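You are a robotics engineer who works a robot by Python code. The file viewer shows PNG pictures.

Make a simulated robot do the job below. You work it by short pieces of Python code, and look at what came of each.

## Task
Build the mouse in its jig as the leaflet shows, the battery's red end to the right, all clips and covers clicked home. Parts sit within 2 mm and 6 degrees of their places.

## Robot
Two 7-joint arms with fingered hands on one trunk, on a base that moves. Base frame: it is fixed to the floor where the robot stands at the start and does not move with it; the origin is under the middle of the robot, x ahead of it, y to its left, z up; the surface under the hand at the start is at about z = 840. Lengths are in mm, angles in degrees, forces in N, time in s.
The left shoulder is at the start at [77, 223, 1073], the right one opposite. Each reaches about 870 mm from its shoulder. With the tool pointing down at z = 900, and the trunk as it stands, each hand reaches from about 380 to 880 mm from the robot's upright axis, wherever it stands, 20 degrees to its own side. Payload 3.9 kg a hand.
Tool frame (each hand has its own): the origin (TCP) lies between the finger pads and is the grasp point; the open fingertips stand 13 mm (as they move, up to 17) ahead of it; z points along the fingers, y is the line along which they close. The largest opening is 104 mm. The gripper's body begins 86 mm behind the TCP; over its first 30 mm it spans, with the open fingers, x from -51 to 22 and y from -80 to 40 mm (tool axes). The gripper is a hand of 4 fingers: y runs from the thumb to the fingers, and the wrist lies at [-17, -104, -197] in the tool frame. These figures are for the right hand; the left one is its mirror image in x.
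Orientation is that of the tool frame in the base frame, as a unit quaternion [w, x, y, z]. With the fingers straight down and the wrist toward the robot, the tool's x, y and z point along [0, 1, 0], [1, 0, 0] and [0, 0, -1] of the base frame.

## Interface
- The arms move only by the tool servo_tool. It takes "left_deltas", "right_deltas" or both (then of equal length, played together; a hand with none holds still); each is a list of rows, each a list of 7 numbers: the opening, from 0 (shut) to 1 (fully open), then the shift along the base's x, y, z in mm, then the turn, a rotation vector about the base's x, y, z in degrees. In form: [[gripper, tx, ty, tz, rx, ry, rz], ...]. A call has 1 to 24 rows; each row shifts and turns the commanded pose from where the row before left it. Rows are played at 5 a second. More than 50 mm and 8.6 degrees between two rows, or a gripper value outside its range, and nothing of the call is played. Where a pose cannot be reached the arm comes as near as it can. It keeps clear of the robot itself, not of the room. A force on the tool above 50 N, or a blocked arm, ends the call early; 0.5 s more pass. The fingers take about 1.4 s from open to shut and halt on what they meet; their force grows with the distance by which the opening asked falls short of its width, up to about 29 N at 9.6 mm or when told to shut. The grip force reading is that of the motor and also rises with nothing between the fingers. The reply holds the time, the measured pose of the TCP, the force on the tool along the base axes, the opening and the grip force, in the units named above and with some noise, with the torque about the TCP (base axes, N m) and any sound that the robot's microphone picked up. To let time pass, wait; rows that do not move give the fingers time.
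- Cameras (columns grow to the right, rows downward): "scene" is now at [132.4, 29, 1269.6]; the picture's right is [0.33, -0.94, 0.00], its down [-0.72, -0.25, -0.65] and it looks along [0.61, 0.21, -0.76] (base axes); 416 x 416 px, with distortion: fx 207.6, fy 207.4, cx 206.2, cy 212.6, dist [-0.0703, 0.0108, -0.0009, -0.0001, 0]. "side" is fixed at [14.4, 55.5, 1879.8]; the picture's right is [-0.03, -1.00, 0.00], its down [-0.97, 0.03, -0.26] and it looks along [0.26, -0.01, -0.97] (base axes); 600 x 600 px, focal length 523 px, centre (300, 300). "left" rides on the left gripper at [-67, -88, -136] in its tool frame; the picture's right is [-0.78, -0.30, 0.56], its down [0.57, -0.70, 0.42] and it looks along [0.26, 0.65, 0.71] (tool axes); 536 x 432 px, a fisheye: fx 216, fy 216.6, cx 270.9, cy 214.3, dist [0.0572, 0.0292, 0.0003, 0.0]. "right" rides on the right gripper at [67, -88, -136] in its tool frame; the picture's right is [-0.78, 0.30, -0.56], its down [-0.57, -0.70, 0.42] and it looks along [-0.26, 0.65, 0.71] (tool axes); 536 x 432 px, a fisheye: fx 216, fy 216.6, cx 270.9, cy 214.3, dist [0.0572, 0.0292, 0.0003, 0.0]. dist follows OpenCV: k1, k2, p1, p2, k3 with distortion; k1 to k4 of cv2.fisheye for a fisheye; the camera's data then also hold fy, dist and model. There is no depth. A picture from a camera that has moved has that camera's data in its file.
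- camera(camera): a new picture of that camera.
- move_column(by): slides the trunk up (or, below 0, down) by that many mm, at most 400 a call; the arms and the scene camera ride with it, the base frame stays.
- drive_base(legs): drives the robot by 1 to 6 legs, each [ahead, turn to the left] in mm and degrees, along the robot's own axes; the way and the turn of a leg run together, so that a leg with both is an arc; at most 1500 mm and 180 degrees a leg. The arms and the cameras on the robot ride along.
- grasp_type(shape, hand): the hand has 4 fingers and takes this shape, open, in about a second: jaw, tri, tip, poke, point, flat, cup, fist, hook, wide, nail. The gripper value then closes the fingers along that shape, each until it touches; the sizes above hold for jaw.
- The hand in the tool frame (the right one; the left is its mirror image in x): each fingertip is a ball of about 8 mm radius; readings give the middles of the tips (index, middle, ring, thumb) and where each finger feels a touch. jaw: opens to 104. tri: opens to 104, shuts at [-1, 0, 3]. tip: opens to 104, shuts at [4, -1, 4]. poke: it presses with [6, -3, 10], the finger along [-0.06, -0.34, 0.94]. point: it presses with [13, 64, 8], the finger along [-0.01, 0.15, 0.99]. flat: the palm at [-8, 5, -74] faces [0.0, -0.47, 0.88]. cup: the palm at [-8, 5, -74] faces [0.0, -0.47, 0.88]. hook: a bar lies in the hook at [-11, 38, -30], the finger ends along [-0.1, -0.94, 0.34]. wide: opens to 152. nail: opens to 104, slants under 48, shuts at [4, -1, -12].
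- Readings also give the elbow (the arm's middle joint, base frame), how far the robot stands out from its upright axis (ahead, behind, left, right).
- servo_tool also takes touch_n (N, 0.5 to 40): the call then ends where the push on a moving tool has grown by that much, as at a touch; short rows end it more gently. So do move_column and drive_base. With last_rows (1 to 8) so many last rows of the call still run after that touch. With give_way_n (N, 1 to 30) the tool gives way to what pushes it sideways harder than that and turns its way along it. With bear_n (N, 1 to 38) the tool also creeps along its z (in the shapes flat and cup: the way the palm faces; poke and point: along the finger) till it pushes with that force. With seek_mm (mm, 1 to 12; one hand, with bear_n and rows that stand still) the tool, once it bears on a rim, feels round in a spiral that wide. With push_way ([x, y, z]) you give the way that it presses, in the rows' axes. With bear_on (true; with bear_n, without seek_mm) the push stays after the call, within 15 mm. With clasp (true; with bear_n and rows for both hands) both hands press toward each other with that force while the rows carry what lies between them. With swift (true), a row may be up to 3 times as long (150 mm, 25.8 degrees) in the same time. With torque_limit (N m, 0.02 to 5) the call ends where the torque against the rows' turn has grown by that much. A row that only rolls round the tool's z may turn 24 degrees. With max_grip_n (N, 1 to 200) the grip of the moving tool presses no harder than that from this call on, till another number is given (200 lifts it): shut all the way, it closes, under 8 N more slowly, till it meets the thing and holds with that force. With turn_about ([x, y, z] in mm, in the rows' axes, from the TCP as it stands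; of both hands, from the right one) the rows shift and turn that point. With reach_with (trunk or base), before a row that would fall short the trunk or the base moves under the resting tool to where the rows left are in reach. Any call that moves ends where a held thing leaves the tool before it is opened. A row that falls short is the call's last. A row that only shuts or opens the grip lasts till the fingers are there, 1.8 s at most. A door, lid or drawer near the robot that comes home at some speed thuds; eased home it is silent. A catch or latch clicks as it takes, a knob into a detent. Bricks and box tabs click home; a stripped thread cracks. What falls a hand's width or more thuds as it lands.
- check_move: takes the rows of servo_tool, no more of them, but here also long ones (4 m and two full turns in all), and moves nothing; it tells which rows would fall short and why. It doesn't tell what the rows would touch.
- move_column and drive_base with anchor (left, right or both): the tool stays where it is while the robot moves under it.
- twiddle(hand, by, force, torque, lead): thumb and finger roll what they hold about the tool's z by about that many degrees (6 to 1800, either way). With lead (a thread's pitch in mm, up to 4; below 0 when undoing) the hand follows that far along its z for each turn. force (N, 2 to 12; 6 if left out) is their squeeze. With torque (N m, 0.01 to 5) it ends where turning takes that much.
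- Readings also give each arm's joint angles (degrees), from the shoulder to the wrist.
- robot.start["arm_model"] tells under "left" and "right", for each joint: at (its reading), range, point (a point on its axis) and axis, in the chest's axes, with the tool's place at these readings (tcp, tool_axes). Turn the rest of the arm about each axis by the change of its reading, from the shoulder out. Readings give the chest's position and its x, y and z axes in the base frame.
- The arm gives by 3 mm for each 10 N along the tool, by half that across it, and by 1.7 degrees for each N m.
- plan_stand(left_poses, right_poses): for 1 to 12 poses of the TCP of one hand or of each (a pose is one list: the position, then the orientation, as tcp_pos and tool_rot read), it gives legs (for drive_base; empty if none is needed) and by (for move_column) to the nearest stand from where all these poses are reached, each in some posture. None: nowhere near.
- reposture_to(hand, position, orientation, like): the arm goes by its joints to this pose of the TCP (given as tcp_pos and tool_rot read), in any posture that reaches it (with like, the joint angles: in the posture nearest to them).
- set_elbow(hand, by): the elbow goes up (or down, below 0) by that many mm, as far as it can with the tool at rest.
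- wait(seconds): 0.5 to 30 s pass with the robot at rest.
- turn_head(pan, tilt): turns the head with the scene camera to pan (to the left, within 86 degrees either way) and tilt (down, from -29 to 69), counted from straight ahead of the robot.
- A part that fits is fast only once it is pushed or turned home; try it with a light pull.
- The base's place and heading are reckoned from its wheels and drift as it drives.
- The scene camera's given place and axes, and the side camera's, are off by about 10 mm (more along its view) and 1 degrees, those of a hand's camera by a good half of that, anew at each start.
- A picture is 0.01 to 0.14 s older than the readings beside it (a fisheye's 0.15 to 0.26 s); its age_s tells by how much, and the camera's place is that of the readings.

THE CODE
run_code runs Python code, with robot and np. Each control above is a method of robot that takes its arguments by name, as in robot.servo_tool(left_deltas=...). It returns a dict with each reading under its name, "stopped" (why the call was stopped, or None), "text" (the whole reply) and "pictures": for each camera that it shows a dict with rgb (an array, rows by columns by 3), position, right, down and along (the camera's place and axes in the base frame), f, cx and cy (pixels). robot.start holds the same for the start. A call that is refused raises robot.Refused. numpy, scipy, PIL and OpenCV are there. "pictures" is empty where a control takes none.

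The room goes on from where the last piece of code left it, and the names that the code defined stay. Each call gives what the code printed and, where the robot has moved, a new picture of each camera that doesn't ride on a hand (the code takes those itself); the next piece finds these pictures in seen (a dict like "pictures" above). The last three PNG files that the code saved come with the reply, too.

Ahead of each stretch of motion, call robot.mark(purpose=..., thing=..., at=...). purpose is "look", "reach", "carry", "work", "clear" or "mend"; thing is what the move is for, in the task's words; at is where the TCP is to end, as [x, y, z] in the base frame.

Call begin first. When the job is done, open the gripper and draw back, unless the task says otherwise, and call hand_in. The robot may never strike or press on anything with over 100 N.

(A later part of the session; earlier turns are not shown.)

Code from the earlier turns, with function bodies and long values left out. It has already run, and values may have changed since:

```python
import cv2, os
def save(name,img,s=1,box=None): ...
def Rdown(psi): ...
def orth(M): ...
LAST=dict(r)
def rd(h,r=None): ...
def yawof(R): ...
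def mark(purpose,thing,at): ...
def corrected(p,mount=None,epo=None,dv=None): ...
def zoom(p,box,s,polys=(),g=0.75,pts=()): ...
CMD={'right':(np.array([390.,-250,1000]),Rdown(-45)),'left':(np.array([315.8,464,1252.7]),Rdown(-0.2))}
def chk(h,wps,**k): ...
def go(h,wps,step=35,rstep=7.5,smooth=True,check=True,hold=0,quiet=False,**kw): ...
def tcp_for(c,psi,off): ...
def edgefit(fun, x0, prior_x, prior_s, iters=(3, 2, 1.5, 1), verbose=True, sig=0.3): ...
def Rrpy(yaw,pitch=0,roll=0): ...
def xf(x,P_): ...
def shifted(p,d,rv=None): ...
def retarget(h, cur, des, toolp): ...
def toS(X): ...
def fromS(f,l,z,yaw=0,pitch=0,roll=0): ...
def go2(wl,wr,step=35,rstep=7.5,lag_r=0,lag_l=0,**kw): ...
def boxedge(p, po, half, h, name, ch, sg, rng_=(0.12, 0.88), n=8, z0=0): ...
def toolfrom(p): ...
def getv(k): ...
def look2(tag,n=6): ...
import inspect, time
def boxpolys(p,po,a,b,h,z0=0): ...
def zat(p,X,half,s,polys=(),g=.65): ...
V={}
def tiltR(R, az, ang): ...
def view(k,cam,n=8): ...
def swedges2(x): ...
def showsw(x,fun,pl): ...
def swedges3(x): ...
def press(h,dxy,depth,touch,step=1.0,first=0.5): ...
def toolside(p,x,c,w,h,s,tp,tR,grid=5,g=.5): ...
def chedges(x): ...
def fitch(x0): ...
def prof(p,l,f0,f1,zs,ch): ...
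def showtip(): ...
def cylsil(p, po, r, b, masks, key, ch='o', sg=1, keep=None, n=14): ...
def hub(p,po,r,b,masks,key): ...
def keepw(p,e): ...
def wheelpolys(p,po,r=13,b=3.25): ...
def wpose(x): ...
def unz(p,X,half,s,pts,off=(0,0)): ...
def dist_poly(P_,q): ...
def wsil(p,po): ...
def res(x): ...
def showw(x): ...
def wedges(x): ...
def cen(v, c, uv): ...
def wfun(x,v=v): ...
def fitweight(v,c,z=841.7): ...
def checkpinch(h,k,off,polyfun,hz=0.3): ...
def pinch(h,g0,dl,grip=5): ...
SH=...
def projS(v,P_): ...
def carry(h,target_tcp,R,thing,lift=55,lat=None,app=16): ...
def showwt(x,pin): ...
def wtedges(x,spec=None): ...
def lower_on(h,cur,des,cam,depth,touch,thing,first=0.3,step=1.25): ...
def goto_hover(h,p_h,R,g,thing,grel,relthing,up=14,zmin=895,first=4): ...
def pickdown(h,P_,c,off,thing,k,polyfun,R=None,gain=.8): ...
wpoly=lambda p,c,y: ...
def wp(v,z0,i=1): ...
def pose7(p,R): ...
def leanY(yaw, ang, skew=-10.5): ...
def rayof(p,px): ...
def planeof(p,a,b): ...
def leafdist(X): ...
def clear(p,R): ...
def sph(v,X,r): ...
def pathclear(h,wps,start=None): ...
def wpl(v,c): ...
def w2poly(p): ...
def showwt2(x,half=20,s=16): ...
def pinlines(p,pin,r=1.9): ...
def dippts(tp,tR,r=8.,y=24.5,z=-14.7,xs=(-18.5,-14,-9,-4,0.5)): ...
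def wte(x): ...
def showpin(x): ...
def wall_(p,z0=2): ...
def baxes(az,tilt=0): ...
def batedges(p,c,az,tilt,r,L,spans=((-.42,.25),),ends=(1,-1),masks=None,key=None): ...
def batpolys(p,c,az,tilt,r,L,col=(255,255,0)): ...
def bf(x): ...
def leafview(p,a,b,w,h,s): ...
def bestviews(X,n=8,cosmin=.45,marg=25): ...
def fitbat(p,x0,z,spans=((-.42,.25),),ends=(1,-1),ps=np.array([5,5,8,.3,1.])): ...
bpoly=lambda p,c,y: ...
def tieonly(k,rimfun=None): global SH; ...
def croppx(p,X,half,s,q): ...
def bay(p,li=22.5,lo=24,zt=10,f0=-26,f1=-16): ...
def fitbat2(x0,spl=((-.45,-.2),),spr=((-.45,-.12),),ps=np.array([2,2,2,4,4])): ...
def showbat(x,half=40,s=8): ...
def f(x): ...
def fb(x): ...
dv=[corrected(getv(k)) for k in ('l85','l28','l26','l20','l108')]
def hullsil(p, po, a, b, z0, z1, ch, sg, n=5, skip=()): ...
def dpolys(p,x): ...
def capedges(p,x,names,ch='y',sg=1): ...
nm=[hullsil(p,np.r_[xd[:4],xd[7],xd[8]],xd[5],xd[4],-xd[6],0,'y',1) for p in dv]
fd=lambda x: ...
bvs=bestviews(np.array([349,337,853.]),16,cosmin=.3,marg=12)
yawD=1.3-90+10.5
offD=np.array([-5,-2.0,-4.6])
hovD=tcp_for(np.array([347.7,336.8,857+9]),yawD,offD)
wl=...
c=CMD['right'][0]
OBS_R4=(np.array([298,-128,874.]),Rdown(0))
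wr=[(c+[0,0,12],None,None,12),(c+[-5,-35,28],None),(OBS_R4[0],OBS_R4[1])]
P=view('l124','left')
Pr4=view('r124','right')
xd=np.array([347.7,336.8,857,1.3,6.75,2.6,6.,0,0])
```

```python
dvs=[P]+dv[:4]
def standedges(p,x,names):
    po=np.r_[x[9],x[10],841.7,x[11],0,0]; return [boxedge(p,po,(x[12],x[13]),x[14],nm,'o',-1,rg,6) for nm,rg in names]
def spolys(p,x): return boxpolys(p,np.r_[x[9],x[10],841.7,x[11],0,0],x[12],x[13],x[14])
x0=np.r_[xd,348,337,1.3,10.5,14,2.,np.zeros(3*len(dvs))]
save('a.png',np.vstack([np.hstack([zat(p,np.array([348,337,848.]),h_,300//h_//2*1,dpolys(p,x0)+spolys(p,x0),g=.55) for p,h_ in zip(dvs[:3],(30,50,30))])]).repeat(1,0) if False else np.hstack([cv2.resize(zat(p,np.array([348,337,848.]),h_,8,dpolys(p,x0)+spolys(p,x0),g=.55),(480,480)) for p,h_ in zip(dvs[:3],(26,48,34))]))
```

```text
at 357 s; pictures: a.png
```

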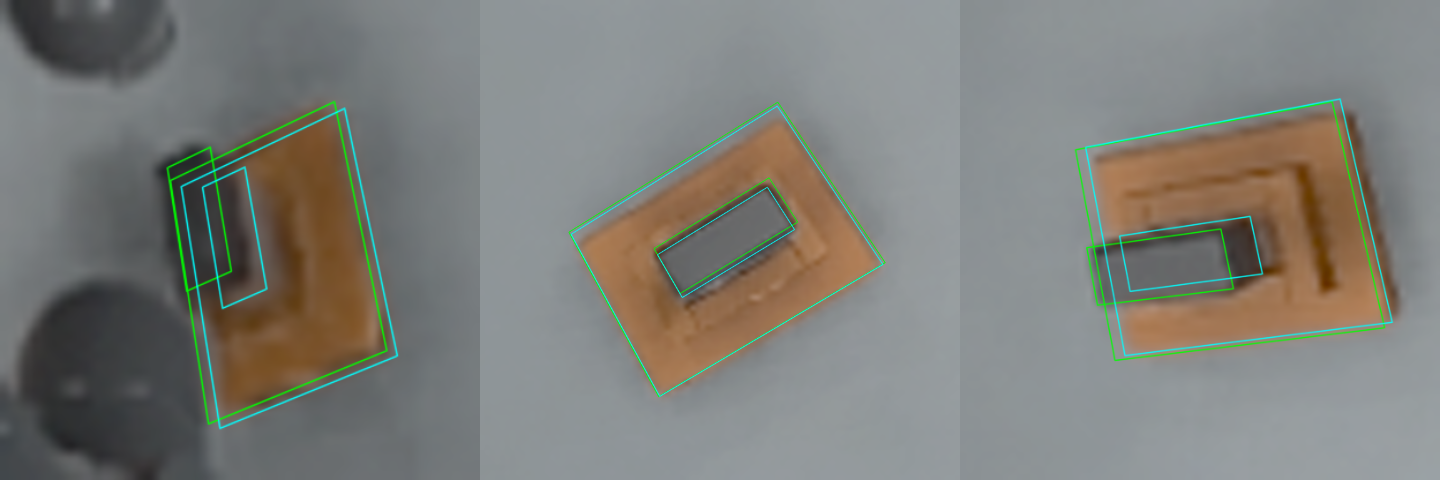

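```python
dvs=[P]+dv[:4]
sn=[[('BU',(.1,.9)),('LU',(.05,.75)),('RT',(.05,.45))],
    [('FT',(.1,.9)),('BU',(.1,.9)),('LT',(.1,.9)),('RT',(.1,.9))],
    [('FU',(.1,.9)),('BT',(.1,.9)),('RU',(.1,.9)),('LT',(.65,.95))],
    [('FU',(.1,.9)),('BT',(.1,.9)),('RU',(.1,.9)),('LT',(.65,.95))],
    [('BU',(.1,.9)),('RU',(.1,.9))]]
cn=[['FT','RT','BU','BR'],['FT','LT','RT','BU'],['BT','LT','FU','RU','BR'],['BT','LT','FU','RU','BR'],['FT','LT','BU','RU']]
def fj(x):
    out=[]
    for i,p in enumerate(dvs):
        q=shifted(p,x[15+3*i:18+3*i],np.zeros(3)); out+=standedges(q,x,sn[i])+capedges(q,x,cn[i])
    return out
x0=np.r_[347.7,337,857.5,1.3,6.6,2.5,5.,0,0,347.7,336.8,1.3,10,13.6,2.,np.zeros(3*len(dvs))]
xj=edgefit(fj,x0,x0,np.r_[2,2,3,3,.5,.5,1.5,3,3,2,2,2,1,1,.5,np.full(15,1.0)],iters=(3,2,1.5,1))
qs=[shifted(p,xj[15+3*i:18+3*i],np.zeros(3)) for i,p in enumerate(dvs)]
save('a.png',np.hstack([cv2.resize(zat(p,np.array([348,337,849.]),h_,12,dpolys(p,xj)+spolys(p,xj),g=.55),(480,480)) for p,h_ in zip(qs[:3],(22,40,30))]))
```

```text
x [348.02 336.3  857.82   1.17   6.83   2.79   5.73  -2.68  -0.33 347.97 336.26   1.34   9.84  13.69   1.44  -0.28  -0.03   0.06   0.8   -0.89  -0.54   0.4    0.09   0.2   -0.54   0.72   0.11  -0.52
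   0.41   0.48] 
sd [0.45 0.47 0.28 0.75 0.08 0.06 0.31 1.13 1.6  0.44 0.47 0.29 0.07 0.11 0.36 0.55 0.57 0.72 0.45 0.47 0.69 0.45 0.53 0.66 0.45 0.53 0.74 0.58 0.74 0.61]
edges [(6, 6, 0.01), (6, 6, 0.13), (6, 6, 0.06), (5, 5, 0.12), (5, 5, 0.11), (5, 5, 0.11), (5, 5, 0.23), (6, 6, 0.12), (6, 6, 0.0), (6, 6, 0.14), (6, 6, 0.0), (5, 5, 0.01), (5, 5, 0.0), (5, 5, 0.13), (5, 5, 0.08), (6, 6, 0.03), (6, 6, 0.06), (6, 6, 0.01), (6, 6, 0.11), (5, 5, 0.13), (5, 5, 0.11), (5, 5, 0.65), (5, 5, 0.13), (5, 5, 0.02), (6, 6, 0.12), (6, 6, 0.01), (6, 6, 0.0), (6, 6, 0.0), (5, 5, 0.28), (5, 5, 0.11), (5, 5, 0.24), (5, 5, 0.0), (5, 5, 0.09), (6, 6, 0.15), (6, 6, 0.12), (5, 5, 0.12), (5, 5, 0.03), (5, 5, 0.12), (5, 5, 0.01)]
at 357 s; pictures: a.png
```

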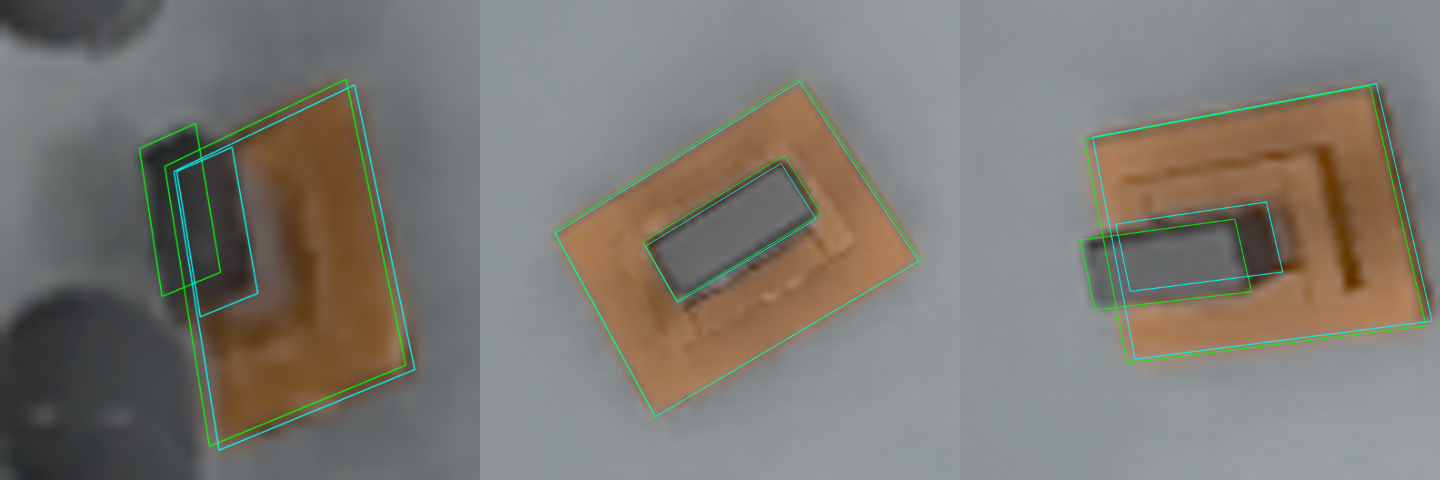

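```python
tp,tR=toolfrom(qs[0]); Dc=xj[:3].copy(); ry=Dc-qs[0]['position']; tp=tp+ry/abs(ry[2])*1.0; print('tool',np.round(tp,1),'nail above table',tp[2]+4.8-841.7)
offD=np.array([-4.9,-2.0,-4.8]); d=tcp_for(Dc-[0,0,2.7],tR,offD)-tp; print(np.round(d,2))
tgt=CMD['left'][0]+d; mark('reach','dongle',tgt)
r=go('left',[(tgt+[0,0,6],None,None,6),(tgt,None,None,3)],smooth=False,touch_n=2,hold=2)
time.sleep(.3); P=view('l125','left')
f1=lambda x:standedges(shifted(P,x),xj,sn[0])+capedges(shifted(P,x),xj,cn[0])
sh_=edgefit(f1,np.zeros(3),np.zeros(3),np.ones(3)*1.0,iters=(3,2,1.5,1)); Q=shifted(P,sh_); tp,tR=toolfrom(Q); pc=tp+tR@offD; print('pinch - cap top',np.round(pc-Dc,2), 'reading z',rd('left')[0][2])
tips=np.array(LAST['left_fingertips'])
save('a.png',np.hstack([zat(Q,Dc,26,13,dpolys(Q,xj)+spolys(Q,xj)+[(sph(Q,tp+tR@t,7.3),(255,0,0)) for t in tips[[0,3]]] if j else (),g=.55) for j in (0,1)]))
```

```text
tool [350.5 338.6 862.3] nail above table 25.431705384799102
[  2.8   -3.33 -11.95]
left t=358.2 p=[355.5 334.3 846.6] cam-p=[354.2 336.2 848.4] yaw -78.2 tilt [ 0.53 -0.39] F=[0.1 0.3 0.9] M=[-0.04  0.03  0.02] w=21.4 gf=0.2 q [  89   82 -124  107  -27   28   89] elb [ 120  611 1243] chest z 1165.2
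  >> left_mean force: [0.14, 0.23, 0.06]
  >> right_mean force: [0.07, 0.15, 0.17]
  >> left joints allow a turn about the tool's z of: [310.0, -30.0]
   cmd [355.8 332.5 849.4] out [540.0, 387.0]
l125 dv [-0.95 -1.31  0.67 -0.08 -0.03  0.01] 40 ['tNL']
x [-0.05 -0.3  -0.35] 
sd [0.37 0.37 0.6 ]
edges [(6, 6, 0.13), (6, 6, 0.14), (6, 6, 0.0), (5, 5, 0.12), (5, 5, 0.13), (5, 5, 0.13), (5, 5, 0.26)]
pinch - cap top [ 0.05 -0.88 -4.23] reading z 846.6
at 358 s; pictures: scene, side, a.png
```

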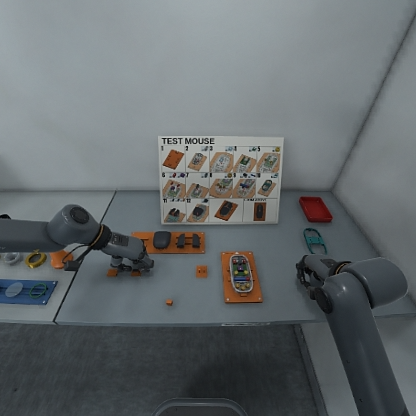

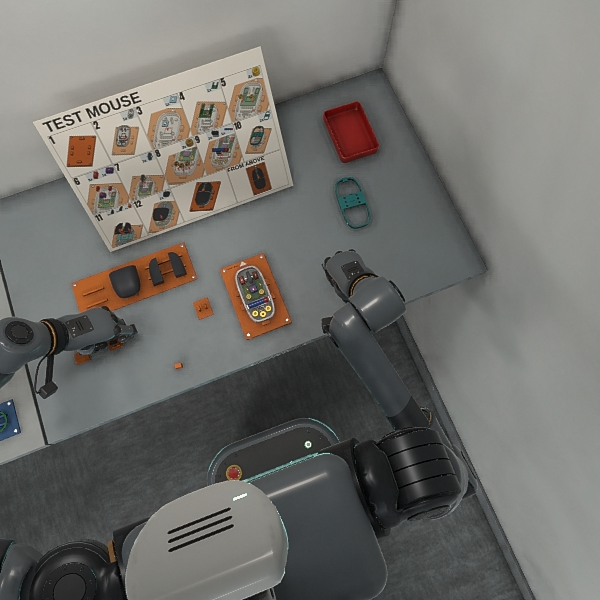

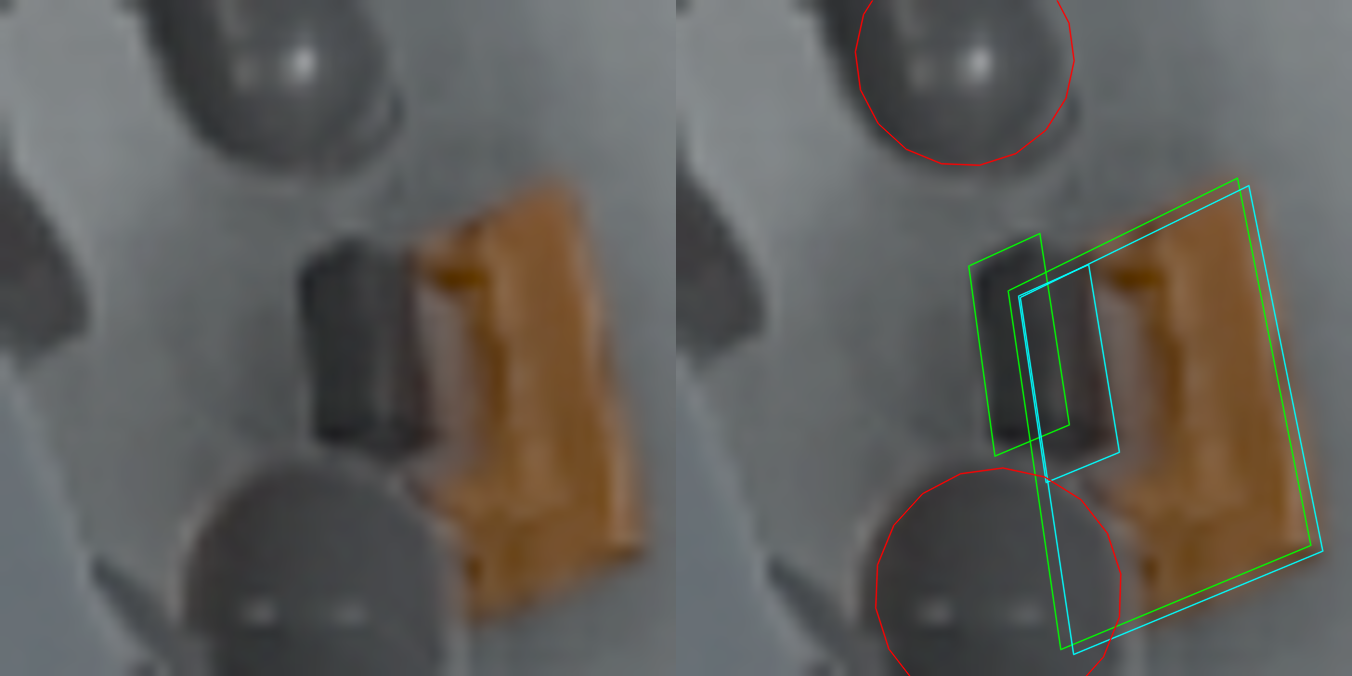

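```python
r=pinch('left',0.19,[0,0.8,1.8],grip=5)
c=CMD['left'][0]; mark('carry','dongle',c+[0,0,14]); r=go('left',[(c+[0,0,14],None,None,7)],smooth=False,hold=3)
time.sleep(.3); P=view('l126','left'); tp,tR=toolfrom(P); print(LAST['left_fingertips'][::3])
def dong(p,po,col=None):
    return boxpolys(p,po,2.6,6.6,0,-5.6)+[(q,(255,0,255)) for q,_ in boxpolys(p,po,2.25,6.0,-14.5,-14.5)[:1]]
po=np.r_[tp+tR@np.array([-4.9,-2,-6.8]),yawof(tR)+79.5,0,0]
save('a.png',np.hstack([zat(P,po[:3]-[0,0,5],24,14,dong(P,po) if j else (),g=.5) for j in (0,1)]))
```

```text
left t=359.9 p=[354.8 334.5 851. ] cam-p=[354.4 335.7 851.6] yaw -78.2 tilt [ 0.67 -0.39] F=[ 0.4 -0.9  2.6] M=[-0.   -0.01 -0.01] w=7.8 gf=5.4 q [  90   82 -124  107  -27   29   90] elb [ 118  615 1244] chest z 1165.2
  >> left_mean force: [0.82, -0.91, 2.05]
  >> left_touch: [[-4.8, 4.4, -5.8], -, -, [-2.7, -9.7, -6.2]]
  >> right_mean force: [0.26, -0.51, 0.01]
  >> left joints allow a turn about the tool's z of: [310.0, -30.0]
[[-7.6, 8.9, -11.1], [-0.5, -14.6, -12.7]]
left t=361.0 p=[352.9 334.7 864. ] cam-p=[353.3 335.3 864.9] yaw -78.2 tilt [ 0.63 -0.5 ] F=[-0.6  0.3  0.7] M=[ 0.03 -0.01  0.01] w=7.4 gf=2.7 q [  92   83 -125  108  -28   30   91] elb [ 116  614 1250] chest z 1165.2
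  >> left_mean force: [0.07, 0.03, 0.0]
  >> left_touch: [[-4.9, 3.9, -5.7], -, -, [-3.8, -10.6, -5.4]]
  >> right_mean force: [-0.1, -0.09, -0.04]
  >> left joints allow a turn about the tool's z of: [310.0, -30.0]
   cmd [355.8 333.3 865.2] out [542.0, 387.0]
l126 dv [-0.22  0.5  -0.08  0.02  0.07  0.02] 37 ['sNL', 'tNL']
[[-7.6, 8.9, -11.1], [-0.5, -14.6, -12.7]]
at 361 s; pictures: scene, side, a.png
```

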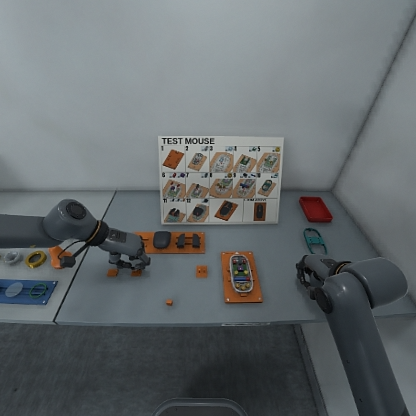

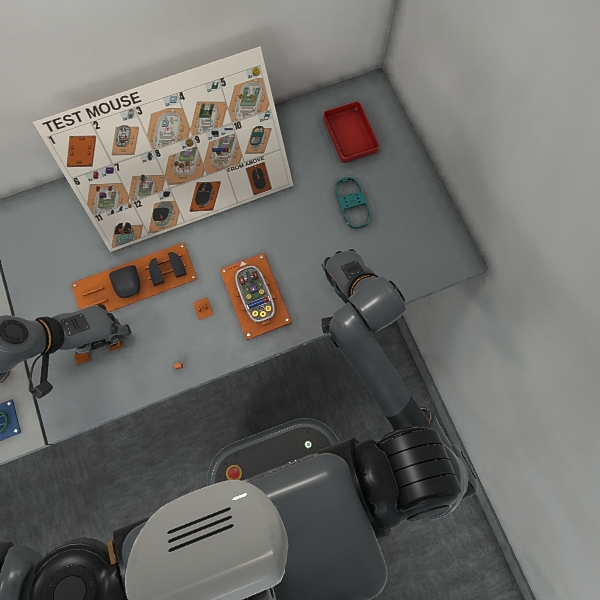

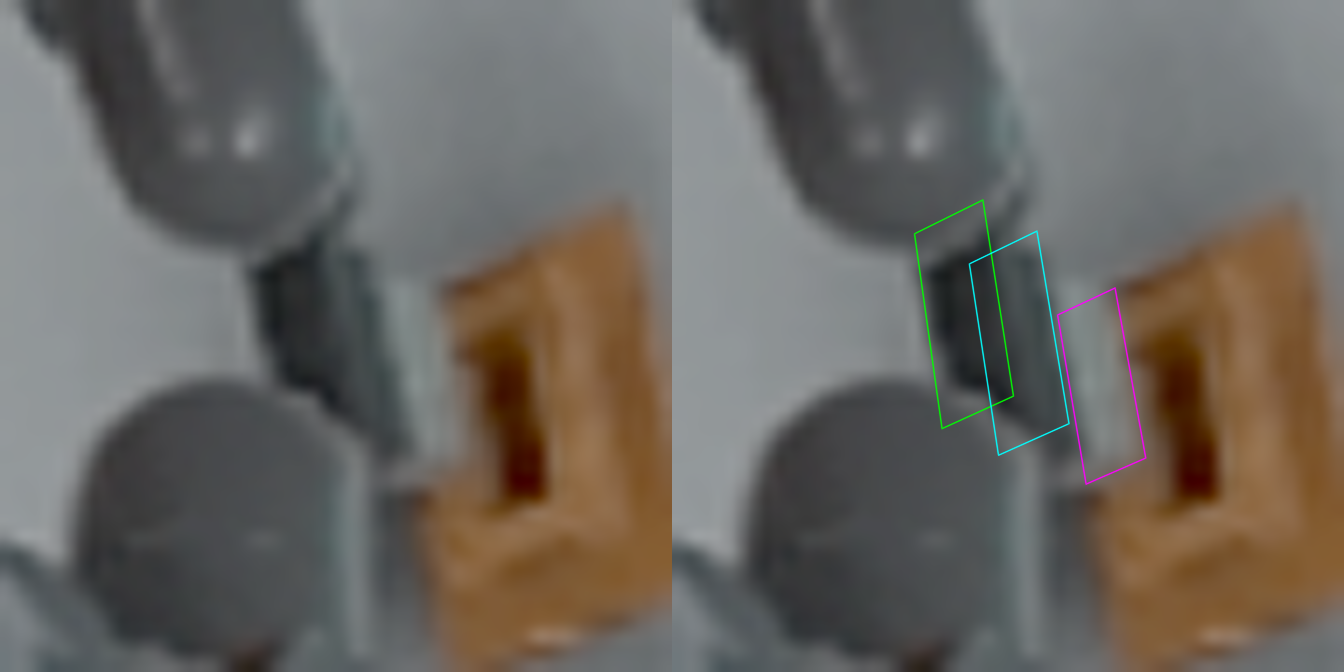

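```python
offDg=np.array([-4.6,-2.6,-6.5]); RP=Rdown(SH[3]-79.5-2)
tgt=tcp_for(xf(SH,[-34,0,27.5]),RP,offDg)+[2.3,-2.5,-0.5]
r=carry('left',tgt,RP,'dongle',lift=35,app=10)
time.sleep(.2); Cl,Cr=look2('127')
tp,tR=toolfrom(Cl); b=toS(tp+tR@offDg); print('top by tool',b)
def pocket(p,f0=-34,l0=0):
    po=fromS(f0,l0,0); return [(q,(255,255,0)) for q,_ in boxpolys(p,po,4.25,7.75,7)[:1]+boxpolys(p,po,3.0,6.5,7)[:1]]
def showd(x,half=24,s=13):
    po=fromS(*x[:6]); save('a.png',np.vstack([np.hstack([zat(p,po[:3]-[0,0,11],half,s,dong(p,po)+pocket(p) if j else (),g=.5) for j in (0,1)]) for p in (Cl,Cr)]))
x=np.r_[b,0,0,0]; showd(x)
```

```text
16 rows: every row is in reach
left t=364.9 p=[317.1  30.7 867.5] cam-p=[316.5  31.1 869.1] yaw -79.7 tilt [ 0.69 -0.48] F=[0.8 0.5 0. ] M=[0.   0.   0.02] w=7.4 gf=3.4 q [ 109   34 -125  102  -29    7  132] elb [ 244  399 1285] chest z 1164.3
  >> left_mean force: [0.07, -0.35, 0.17]
  >> left_touch: [[-4.9, 3.9, -5.7], -, -, [-4.2, -10.1, -4.0]]
  >> right_mean force: [-0.11, 0.08, 0.02]
  >> left joints allow a turn about the tool's z of: [210.0, -40.0]
   cmd [318.6  30.3 869.6] out [318.0, 387.0]
l127 dv [-1.47  0.4   0.85  0.02 -0.02 -0.02] 7 ['sNL', 'sNR', 'tNR']
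r127 dv [-0.58  0.37  0.45  0.01  0.08 -0.03] 18 ['sNL', 'sNR']
tie [[-0.35, -0.14, -0.12], [-0.53, -1.02, 0.01]] [6, 12, 18, 35, 42, 83] shell [ 1.01 -0.3   0.84  0.24]
top by tool [-35.75  -1.42  27.17]
at 365 s; pictures: scene, side, a.png
```

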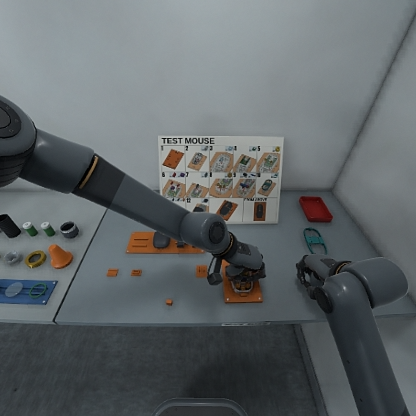

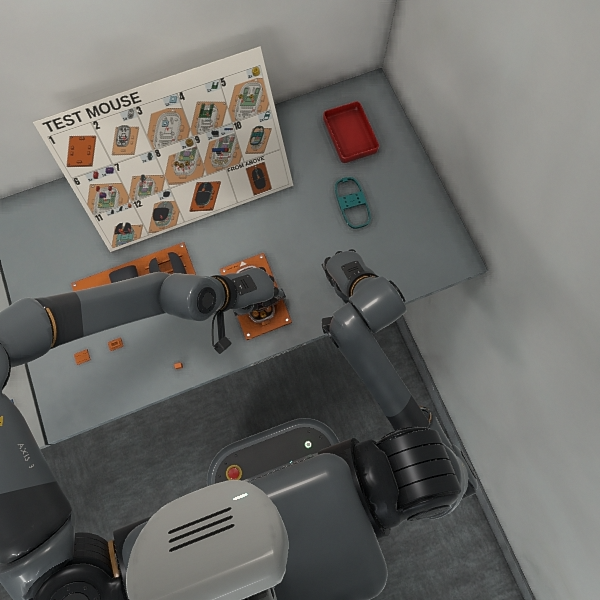

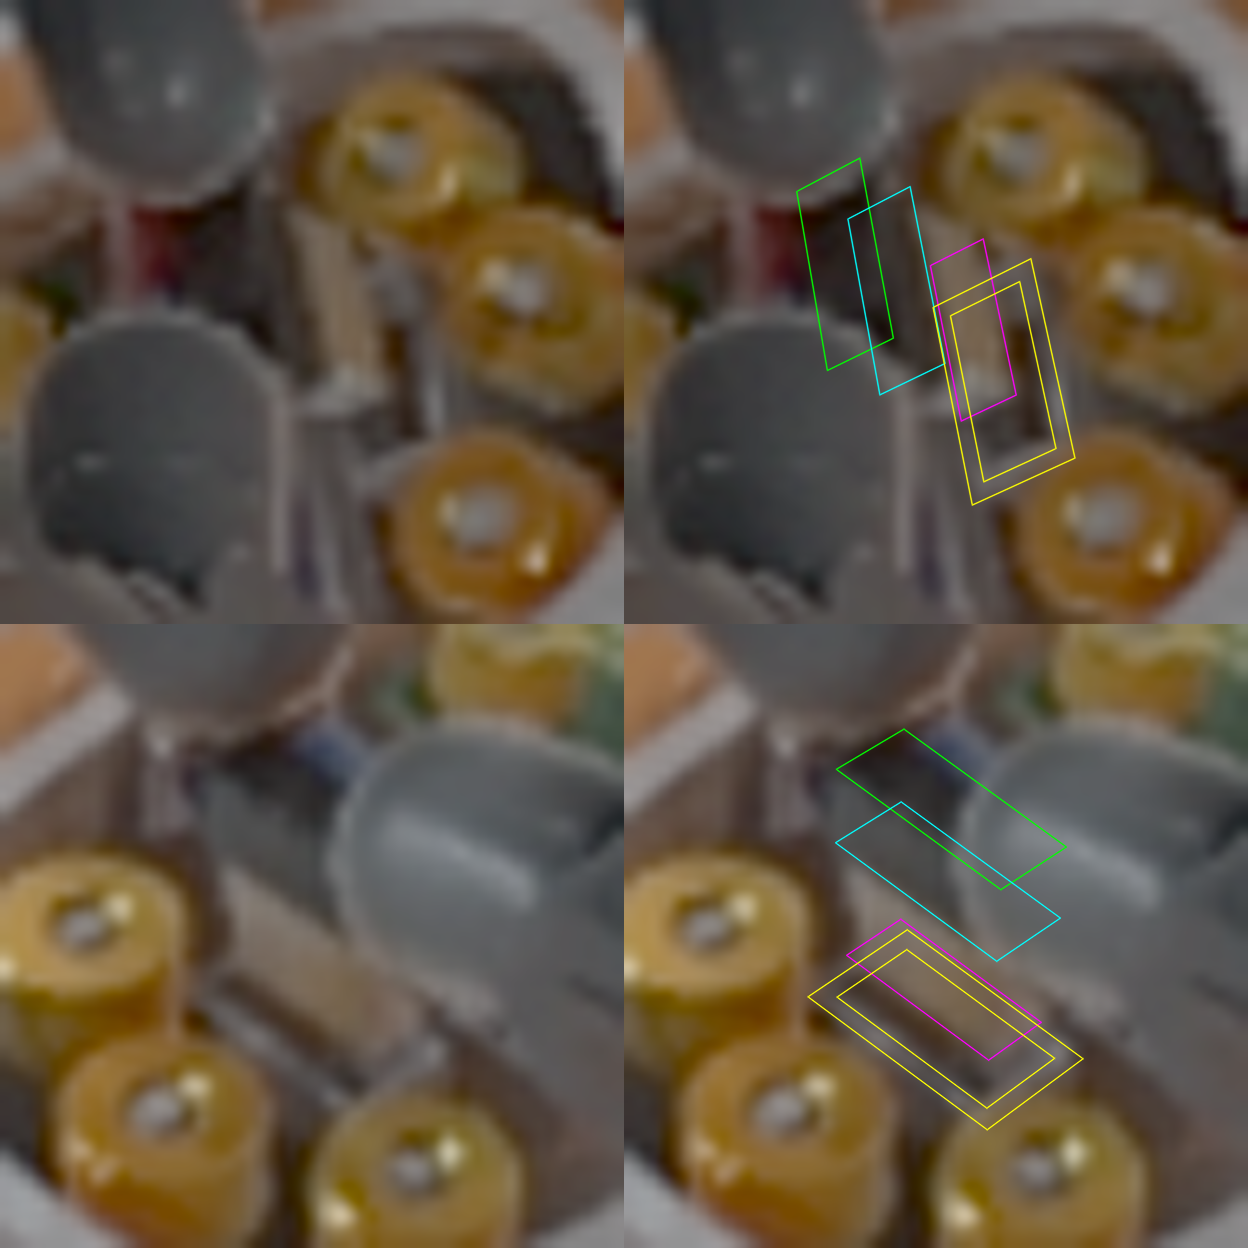

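```python
pv=[tieonly(k) for k in ('r123','l123','r124','r95')]
def pk(x):
    po=fromS(x[0],x[1],0,x[5]); out=[]
    for p in pv:
        for nm in ('FT','BT','LT','RT'):
            a=boxedge(p,po,(x[2],x[3]),x[4],nm+'x','y',-1,(.2,.8),5); b_=boxedge(p,po,(x[2]-x[6],x[3]-x[6]),x[4],nm+'x','y',1,(.2,.8),5); out+=[a,b_]
    return out
x0=np.array([-34,0,4.25,7.75,7,0,1.25]); xp=edgefit(pk,x0,x0,np.array([1,1,.5,.5,1,.5,.3]),iters=(1.5,1.2,1))
def pocket(p): 
    po=fromS(xp[0],xp[1],0); return [(q,(255,255,0)) for q,_ in boxpolys(p,po,xp[2],xp[3],xp[4])[:1]+boxpolys(p,po,xp[2]-xp[6],xp[3]-xp[6],xp[4])[:1]]
save('b.png',np.hstack([zat(p,fromS(-34,0,7)[:3],15,12,pocket(p)) for p in pv]))
def dedges(x):
    po=fromS(*x[:6]); cap=(2.6,6.6); pl=(x[7],x[8]); H=x[6]; hc=x[9]
    E=lambda p,half,z1,z0,nm,sg,rg,n=5,ch='y':boxedge(p,po,half,z1,nm,ch,sg,rg,n,z0)
    return [E(Cl,cap,0,-hc,'BU',1,(.1,.9),6),E(Cl,pl,-hc,-H,'BU',-1,(.1,.9),6),E(Cl,pl,-hc,-H,'LU',-1,(.1,.9),3),E(Cl,pl,-hc,-H,'BR',-1,(.15,.7),4),E(Cl,cap,0,-hc,'FT',1,(.25,.6),3,'r'),
            E(Cr,cap,0,-hc,'BU',1,(.35,.9),5),E(Cr,pl,-hc,-H,'BU',-1,(.1,.9),6),E(Cr,pl,-hc,-H,'BL',-1,(.15,.7),4),E(Cr,pl,-hc,-H,'RU',-1,(.1,.9),3),E(Cr,cap,0,-hc,'BTx',1,(.45,.9),4),E(Cr,cap,0,-hc,'FT',1,(.6,.85),3)]
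x0=np.r_[b,0,0,0,14.5,2.25,6,5.6]; x=edgefit(dedges,x0,x0,np.array([1.5,1.5,1.5,5,5,5,.7,.2,.2,.4]),iters=(2,1.5,1.2,1))
def dong(p,po,x=x): return boxpolys(p,po,2.6,6.6,0,-x[9])+[(q,(255,0,255)) for q,_ in boxpolys(p,po,x[7],x[8],-x[6],-x[6])[:1]]
showd(x); print('plug bottom',toS(xf(fromS(*x[:6]),[0,0,-x[6]])))
```

```text
x [-34.57   0.1    4.28   7.82   7.93  -0.03   1.55] 
sd [0.05 0.05 0.06 0.06 0.06 0.42 0.07]
edges [(5, 5, 0.02), (5, 5, 0.11), (5, 5, 0.12), (5, 5, 0.0), (5, 5, 0.26), (5, 5, 0.12), (5, 5, 0.14), (5, 5, 0.11), (5, 5, 0.13), (5, 5, 0.11), (5, 5, 0.13), (5, 5, 0.12), (5, 5, 0.25), (5, 5, 0.0), (5, 5, 0.13), (5, 5, 0.25), (5, 5, 0.11), (5, 5, 0.02), (5, 5, 0.0), (5, 5, 0.0), (5, 5, 0.11), (5, 5, 0.01), (5, 5, 0.02), (5, 5, 0.02), (5, 5, 0.14), (5, 5, 0.01), (5, 5, 0.01), (5, 5, 0.12), (5, 5, 0.24), (5, 5, 0.39), (5, 5, 0.14), (5, 5, 0.11)]
x [-35.51  -1.35  26.77   1.09  -0.52  -1.77  14.36   2.21   5.94   5.93] 
sd [0.4  0.6  0.48 2.   1.91 2.88 0.5  0.19 0.13 0.26]
edges [(6, 6, 0.2), (6, 6, 0.13), (3, 3, 0.1), (4, 4, 0.1), (2, 3, 0.65), (5, 5, 0.12), (6, 6, 0.06), (4, 4, 0.15), (3, 3, 0.01), (4, 4, 0.3), (3, 3, 0.12)]
plug bottom [-35.37  -1.79  12.42]
at 365 s; pictures: b.png, a.png
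```

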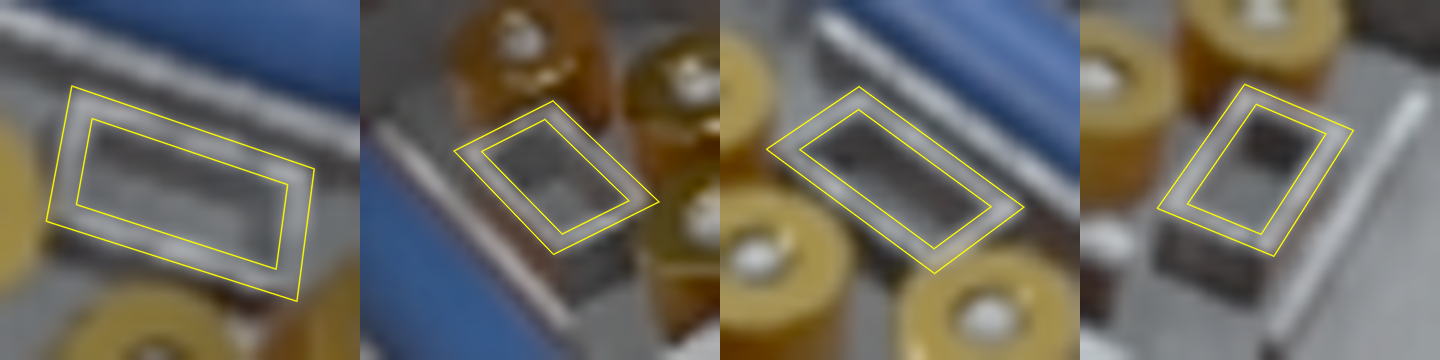

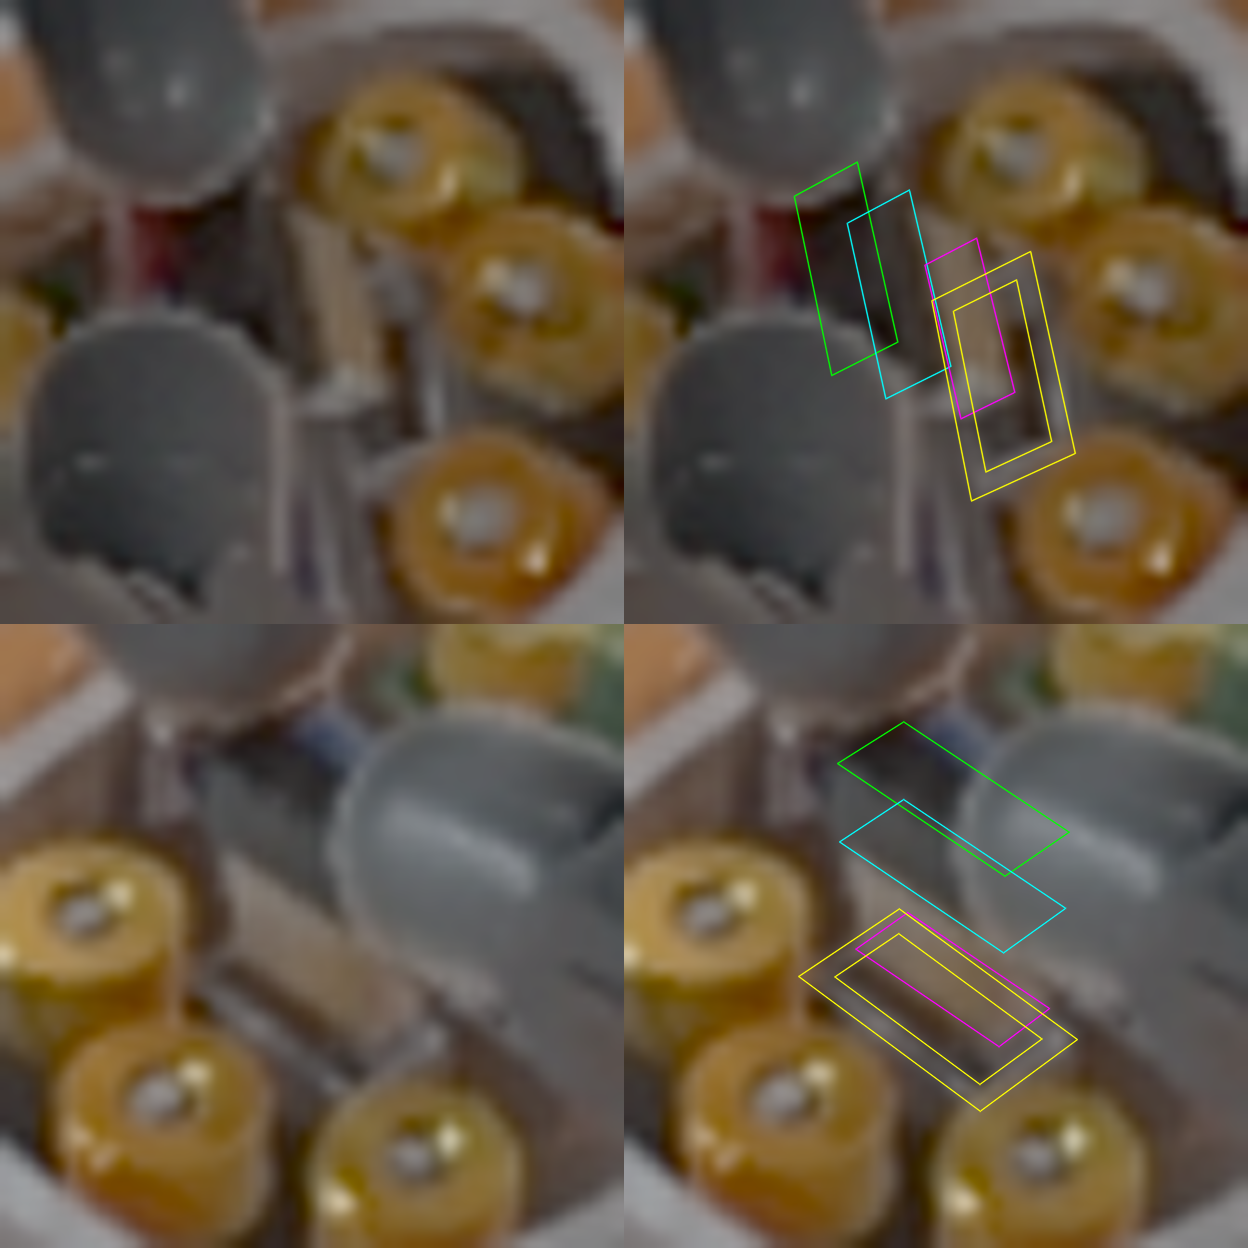

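```python
cur=fromS(*x[:6]); cur[:3]=xf(cur,[0,0,-x[6]]); des=fromS(-34.57,0.1,9.7,0.3,0,-0.5)
tp,tR=toolfrom(Cl); p1,R1=retarget('left',cur,des,tp); print(np.round(p1-CMD['left'][0],2)); topt=tR.T@(fromS(*x[:6])[:3]-tp)
mark('carry','dongle',p1); r=go('left',[(p1,R1,None,2.5)],rstep=3,smooth=False,hold=3)
time.sleep(.2); Cl,Cr=look2('128')
tp,tR=toolfrom(Cl); b=toS(tp+tR@topt); print('top by tool',b)
def dedges2(x):
    po=fromS(xp[0],xp[1],0); out=dedges(x[:10]); res=[]
    for e in out: res.append((shifted(e[0],x[10:13] if e[0] is Cl else x[13:16]),)+e[1:])
    for p,s_,ls in ((Cl,x[10:13],[('BT',(.45,.75)),('LT',(.3,.8))]),(Cr,x[13:16],[('BT',(.3,.85)),('RT',(.25,.75))])):
        q=shifted(p,s_)
        for nm,rg in ls: res+=[boxedge(q,po,(xp[2]-xp[6],xp[3]-xp[6]),xp[4],nm+'x','y',1,rg,4)]
    return res
x0=np.r_[b,0.3,0,-.5,14.4,2.22,5.95,5.9,np.zeros(6)]; x=edgefit(dedges2,x0,x0,np.r_[.8,.8,.8,2,2,2,.4,.1,.1,.2,np.full(6,.3)],iters=(2,1.5,1.2,1))
showd(x); print('plug bottom',toS(xf(fromS(*x[:6]),[0,0,-x[6]])))
```

```text
[ 0.81  1.66 -2.8 ]
left t=366.0 p=[317.5  32.2 866.2] cam-p=[318.4  33.9 866.7] yaw -80.6 tilt [-0.01  0.85] F=[ 0.4  0.7 -0.8] M=[-0.   -0.01  0.  ] w=7.4 gf=3.3 q [ 109   33 -125  101  -28    9  132] elb [ 247  398 1280] chest z 1164.3
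  >> left_mean force: [-0.22, 0.14, -0.23]
  >> left_touch: [[-4.8, 4.3, -5.2], -, -, [-3.9, -9.8, -4.9]]
  >> right_mean force: [-0.04, -0.18, 0.23]
  >> left joints allow a turn about the tool's z of: [210.0, -30.0]
   cmd [319.4  32.  866.8] out [314.0, 387.0]
l128 dv [-2.43 -0.63  0.45  0.   -0.03 -0.  ] 6 ['sNL', 'sNR', 'tNR']
r128 dv [-0.82  0.07  0.46  0.01  0.06 -0.03] 18 ['sNL', 'sNR']
tie [[0.3, 0.34, -0.59], [-0.11, -0.42, 0.01]] [7, 16, 25, 34, 39, 76] shell [ 0.92 -0.25  0.84  0.29]
top by tool [-34.13   0.25  23.57]
x [-34.     0.13  23.83  -0.34   0.42  -0.83  14.27   2.21   5.92   5.96   0.2   -0.06   0.14   0.13   0.06   0.13] 
sd [0.3  0.36 0.36 1.35 1.21 1.61 0.3  0.1  0.09 0.17 0.19 0.2  0.26 0.2  0.2  0.24]
edges [(6, 6, 0.19), (6, 6, 0.12), (3, 3, 0.12), (4, 4, 0.13), (0, 3, None), (5, 5, 0.11), (6, 6, 0.11), (4, 4, 0.31), (3, 3, 0.07), (4, 4, 0.26), (3, 3, 0.12), (4, 4, 0.13), (4, 4, 0.06), (4, 4, 0.17), (4, 4, 0.01)]
plug bottom [-34.1   -0.08   9.56]
at 366 s; pictures: scene, side, a.png
```

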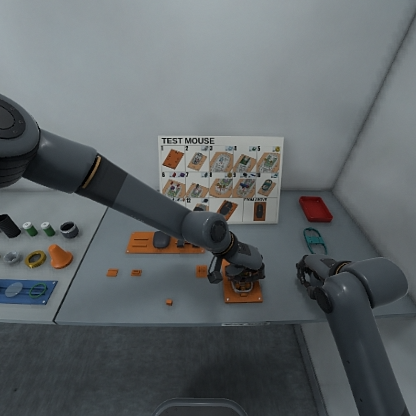

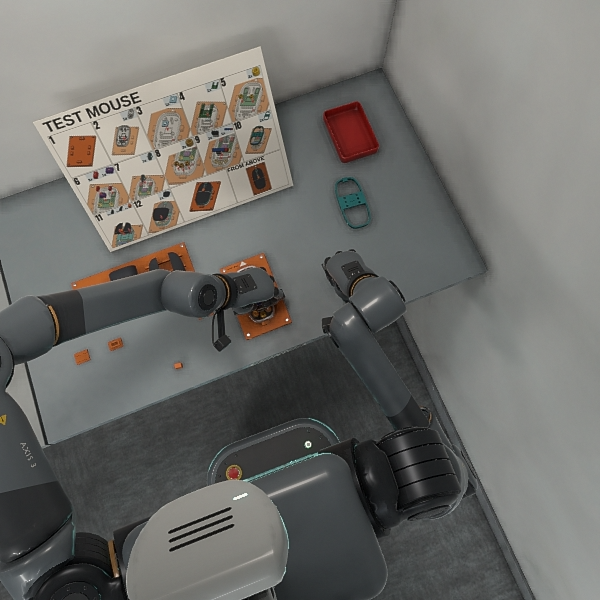

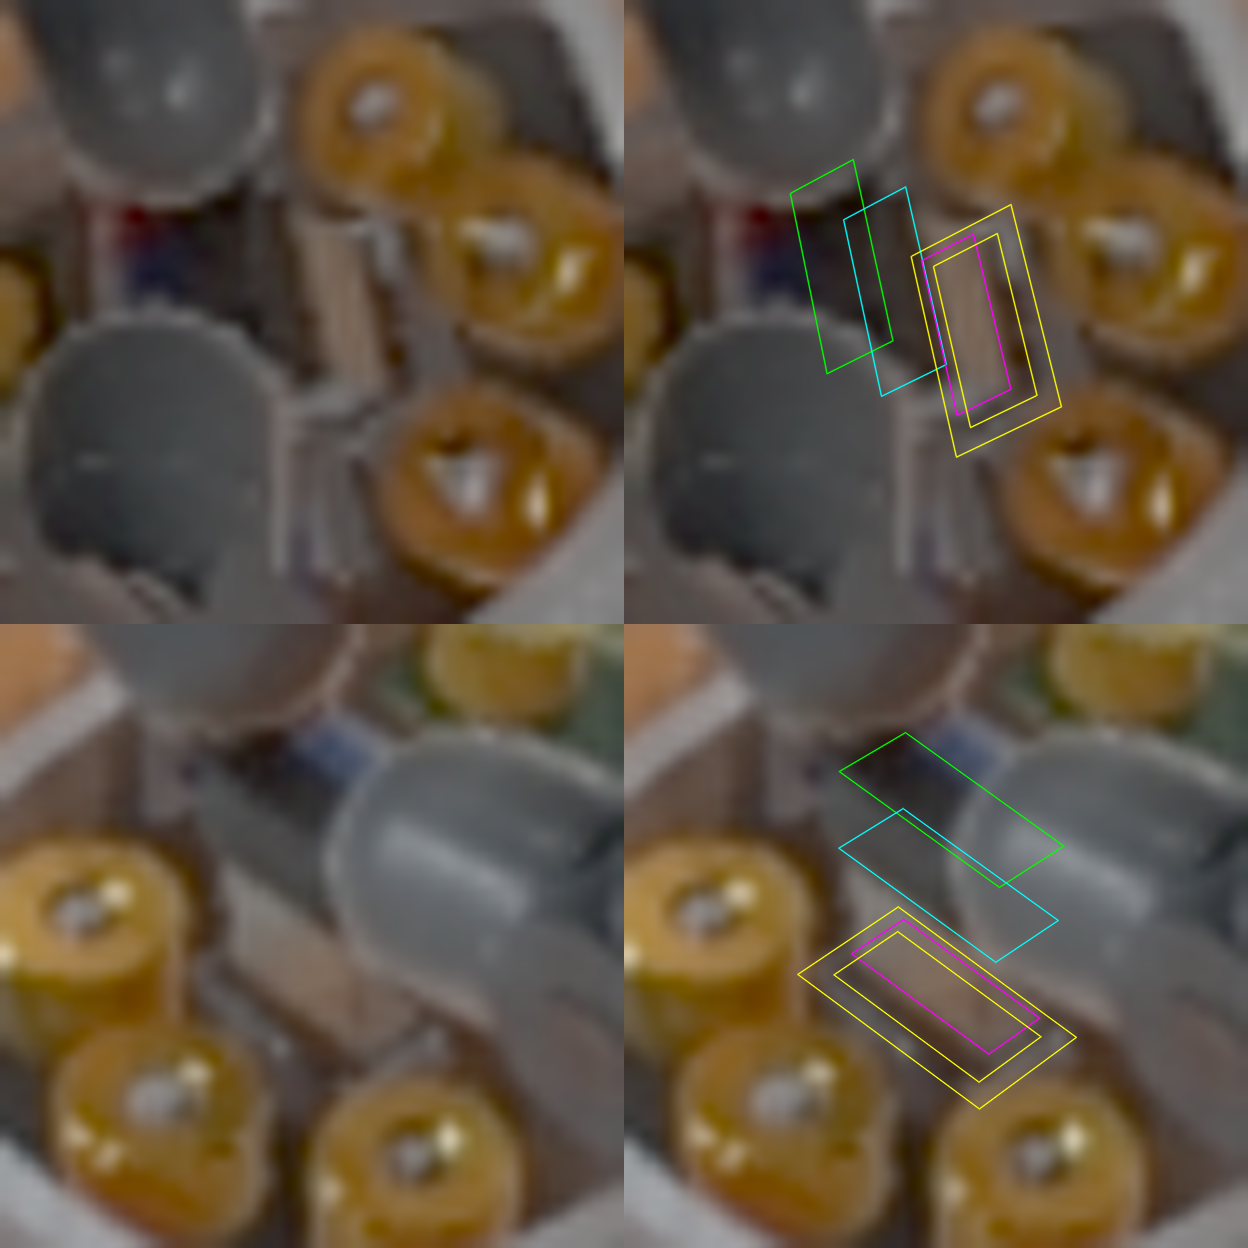

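```python
mark('carry','dongle',CMD['left'][0]-[0,0,7.5])
r=press('left',(-0.4,0.2),11,2.5,step=1.1,first=0.3)
time.sleep(.2); Cl,Cr=look2('129')
tp,tR=toolfrom(Cl); b=toS(tp+tR@topt); print('top by tool',b)
x[:3]=b; showd(x)
```

```text
left t=367.4 p=[318.1  32.7 864.1] cam-p=[319.4  34.3 865.6] yaw -80.6 tilt [0.09 0.83] F=[ 0.   0.6 -0.5] M=[0.01 0.01 0.  ] w=7.7 gf=3.3 q [ 109   33 -125  101  -28    9  132] elb [ 244  396 1278] chest z 1164.3
  >> left_touch: [[-6.3, 4.1, -6.5], -, -, [-2.9, -10.1, -6.7]]
  >> left joints allow a turn about the tool's z of: [190.0, -40.0]
  >> stopped in row 4 (left hand): the force on the tool changed by as much as was asked; the commanded pose now lies on the row's line, as far along as the tool got
  STOPPED: stopped in row 4 (left hand): the force on the tool changed by as much as was asked; the commanded pose now lies on the row's line, as far along as the tool got
   cmd [318.1  32.7 864.1] out [315.0, 387.0]
sank -2.1
l129 dv [-2.82 -0.49  0.21  0.02 -0.03 -0.02] 6 ['sNL', 'sNR', 'tNR']
r129 dv [-0.6   0.35  0.37  0.01  0.08 -0.03] 18 ['sNL', 'sNR']
tie [[0.34, 0.35, -0.63], [-0.11, -0.41, -0.07]] [12, 17, 31, 31, 37, 72] shell [ 0.8  -0.22  0.84  0.33]
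top by tool [-33.44   0.75  22.24]
at 367 s; pictures: scene, side, a.png
```

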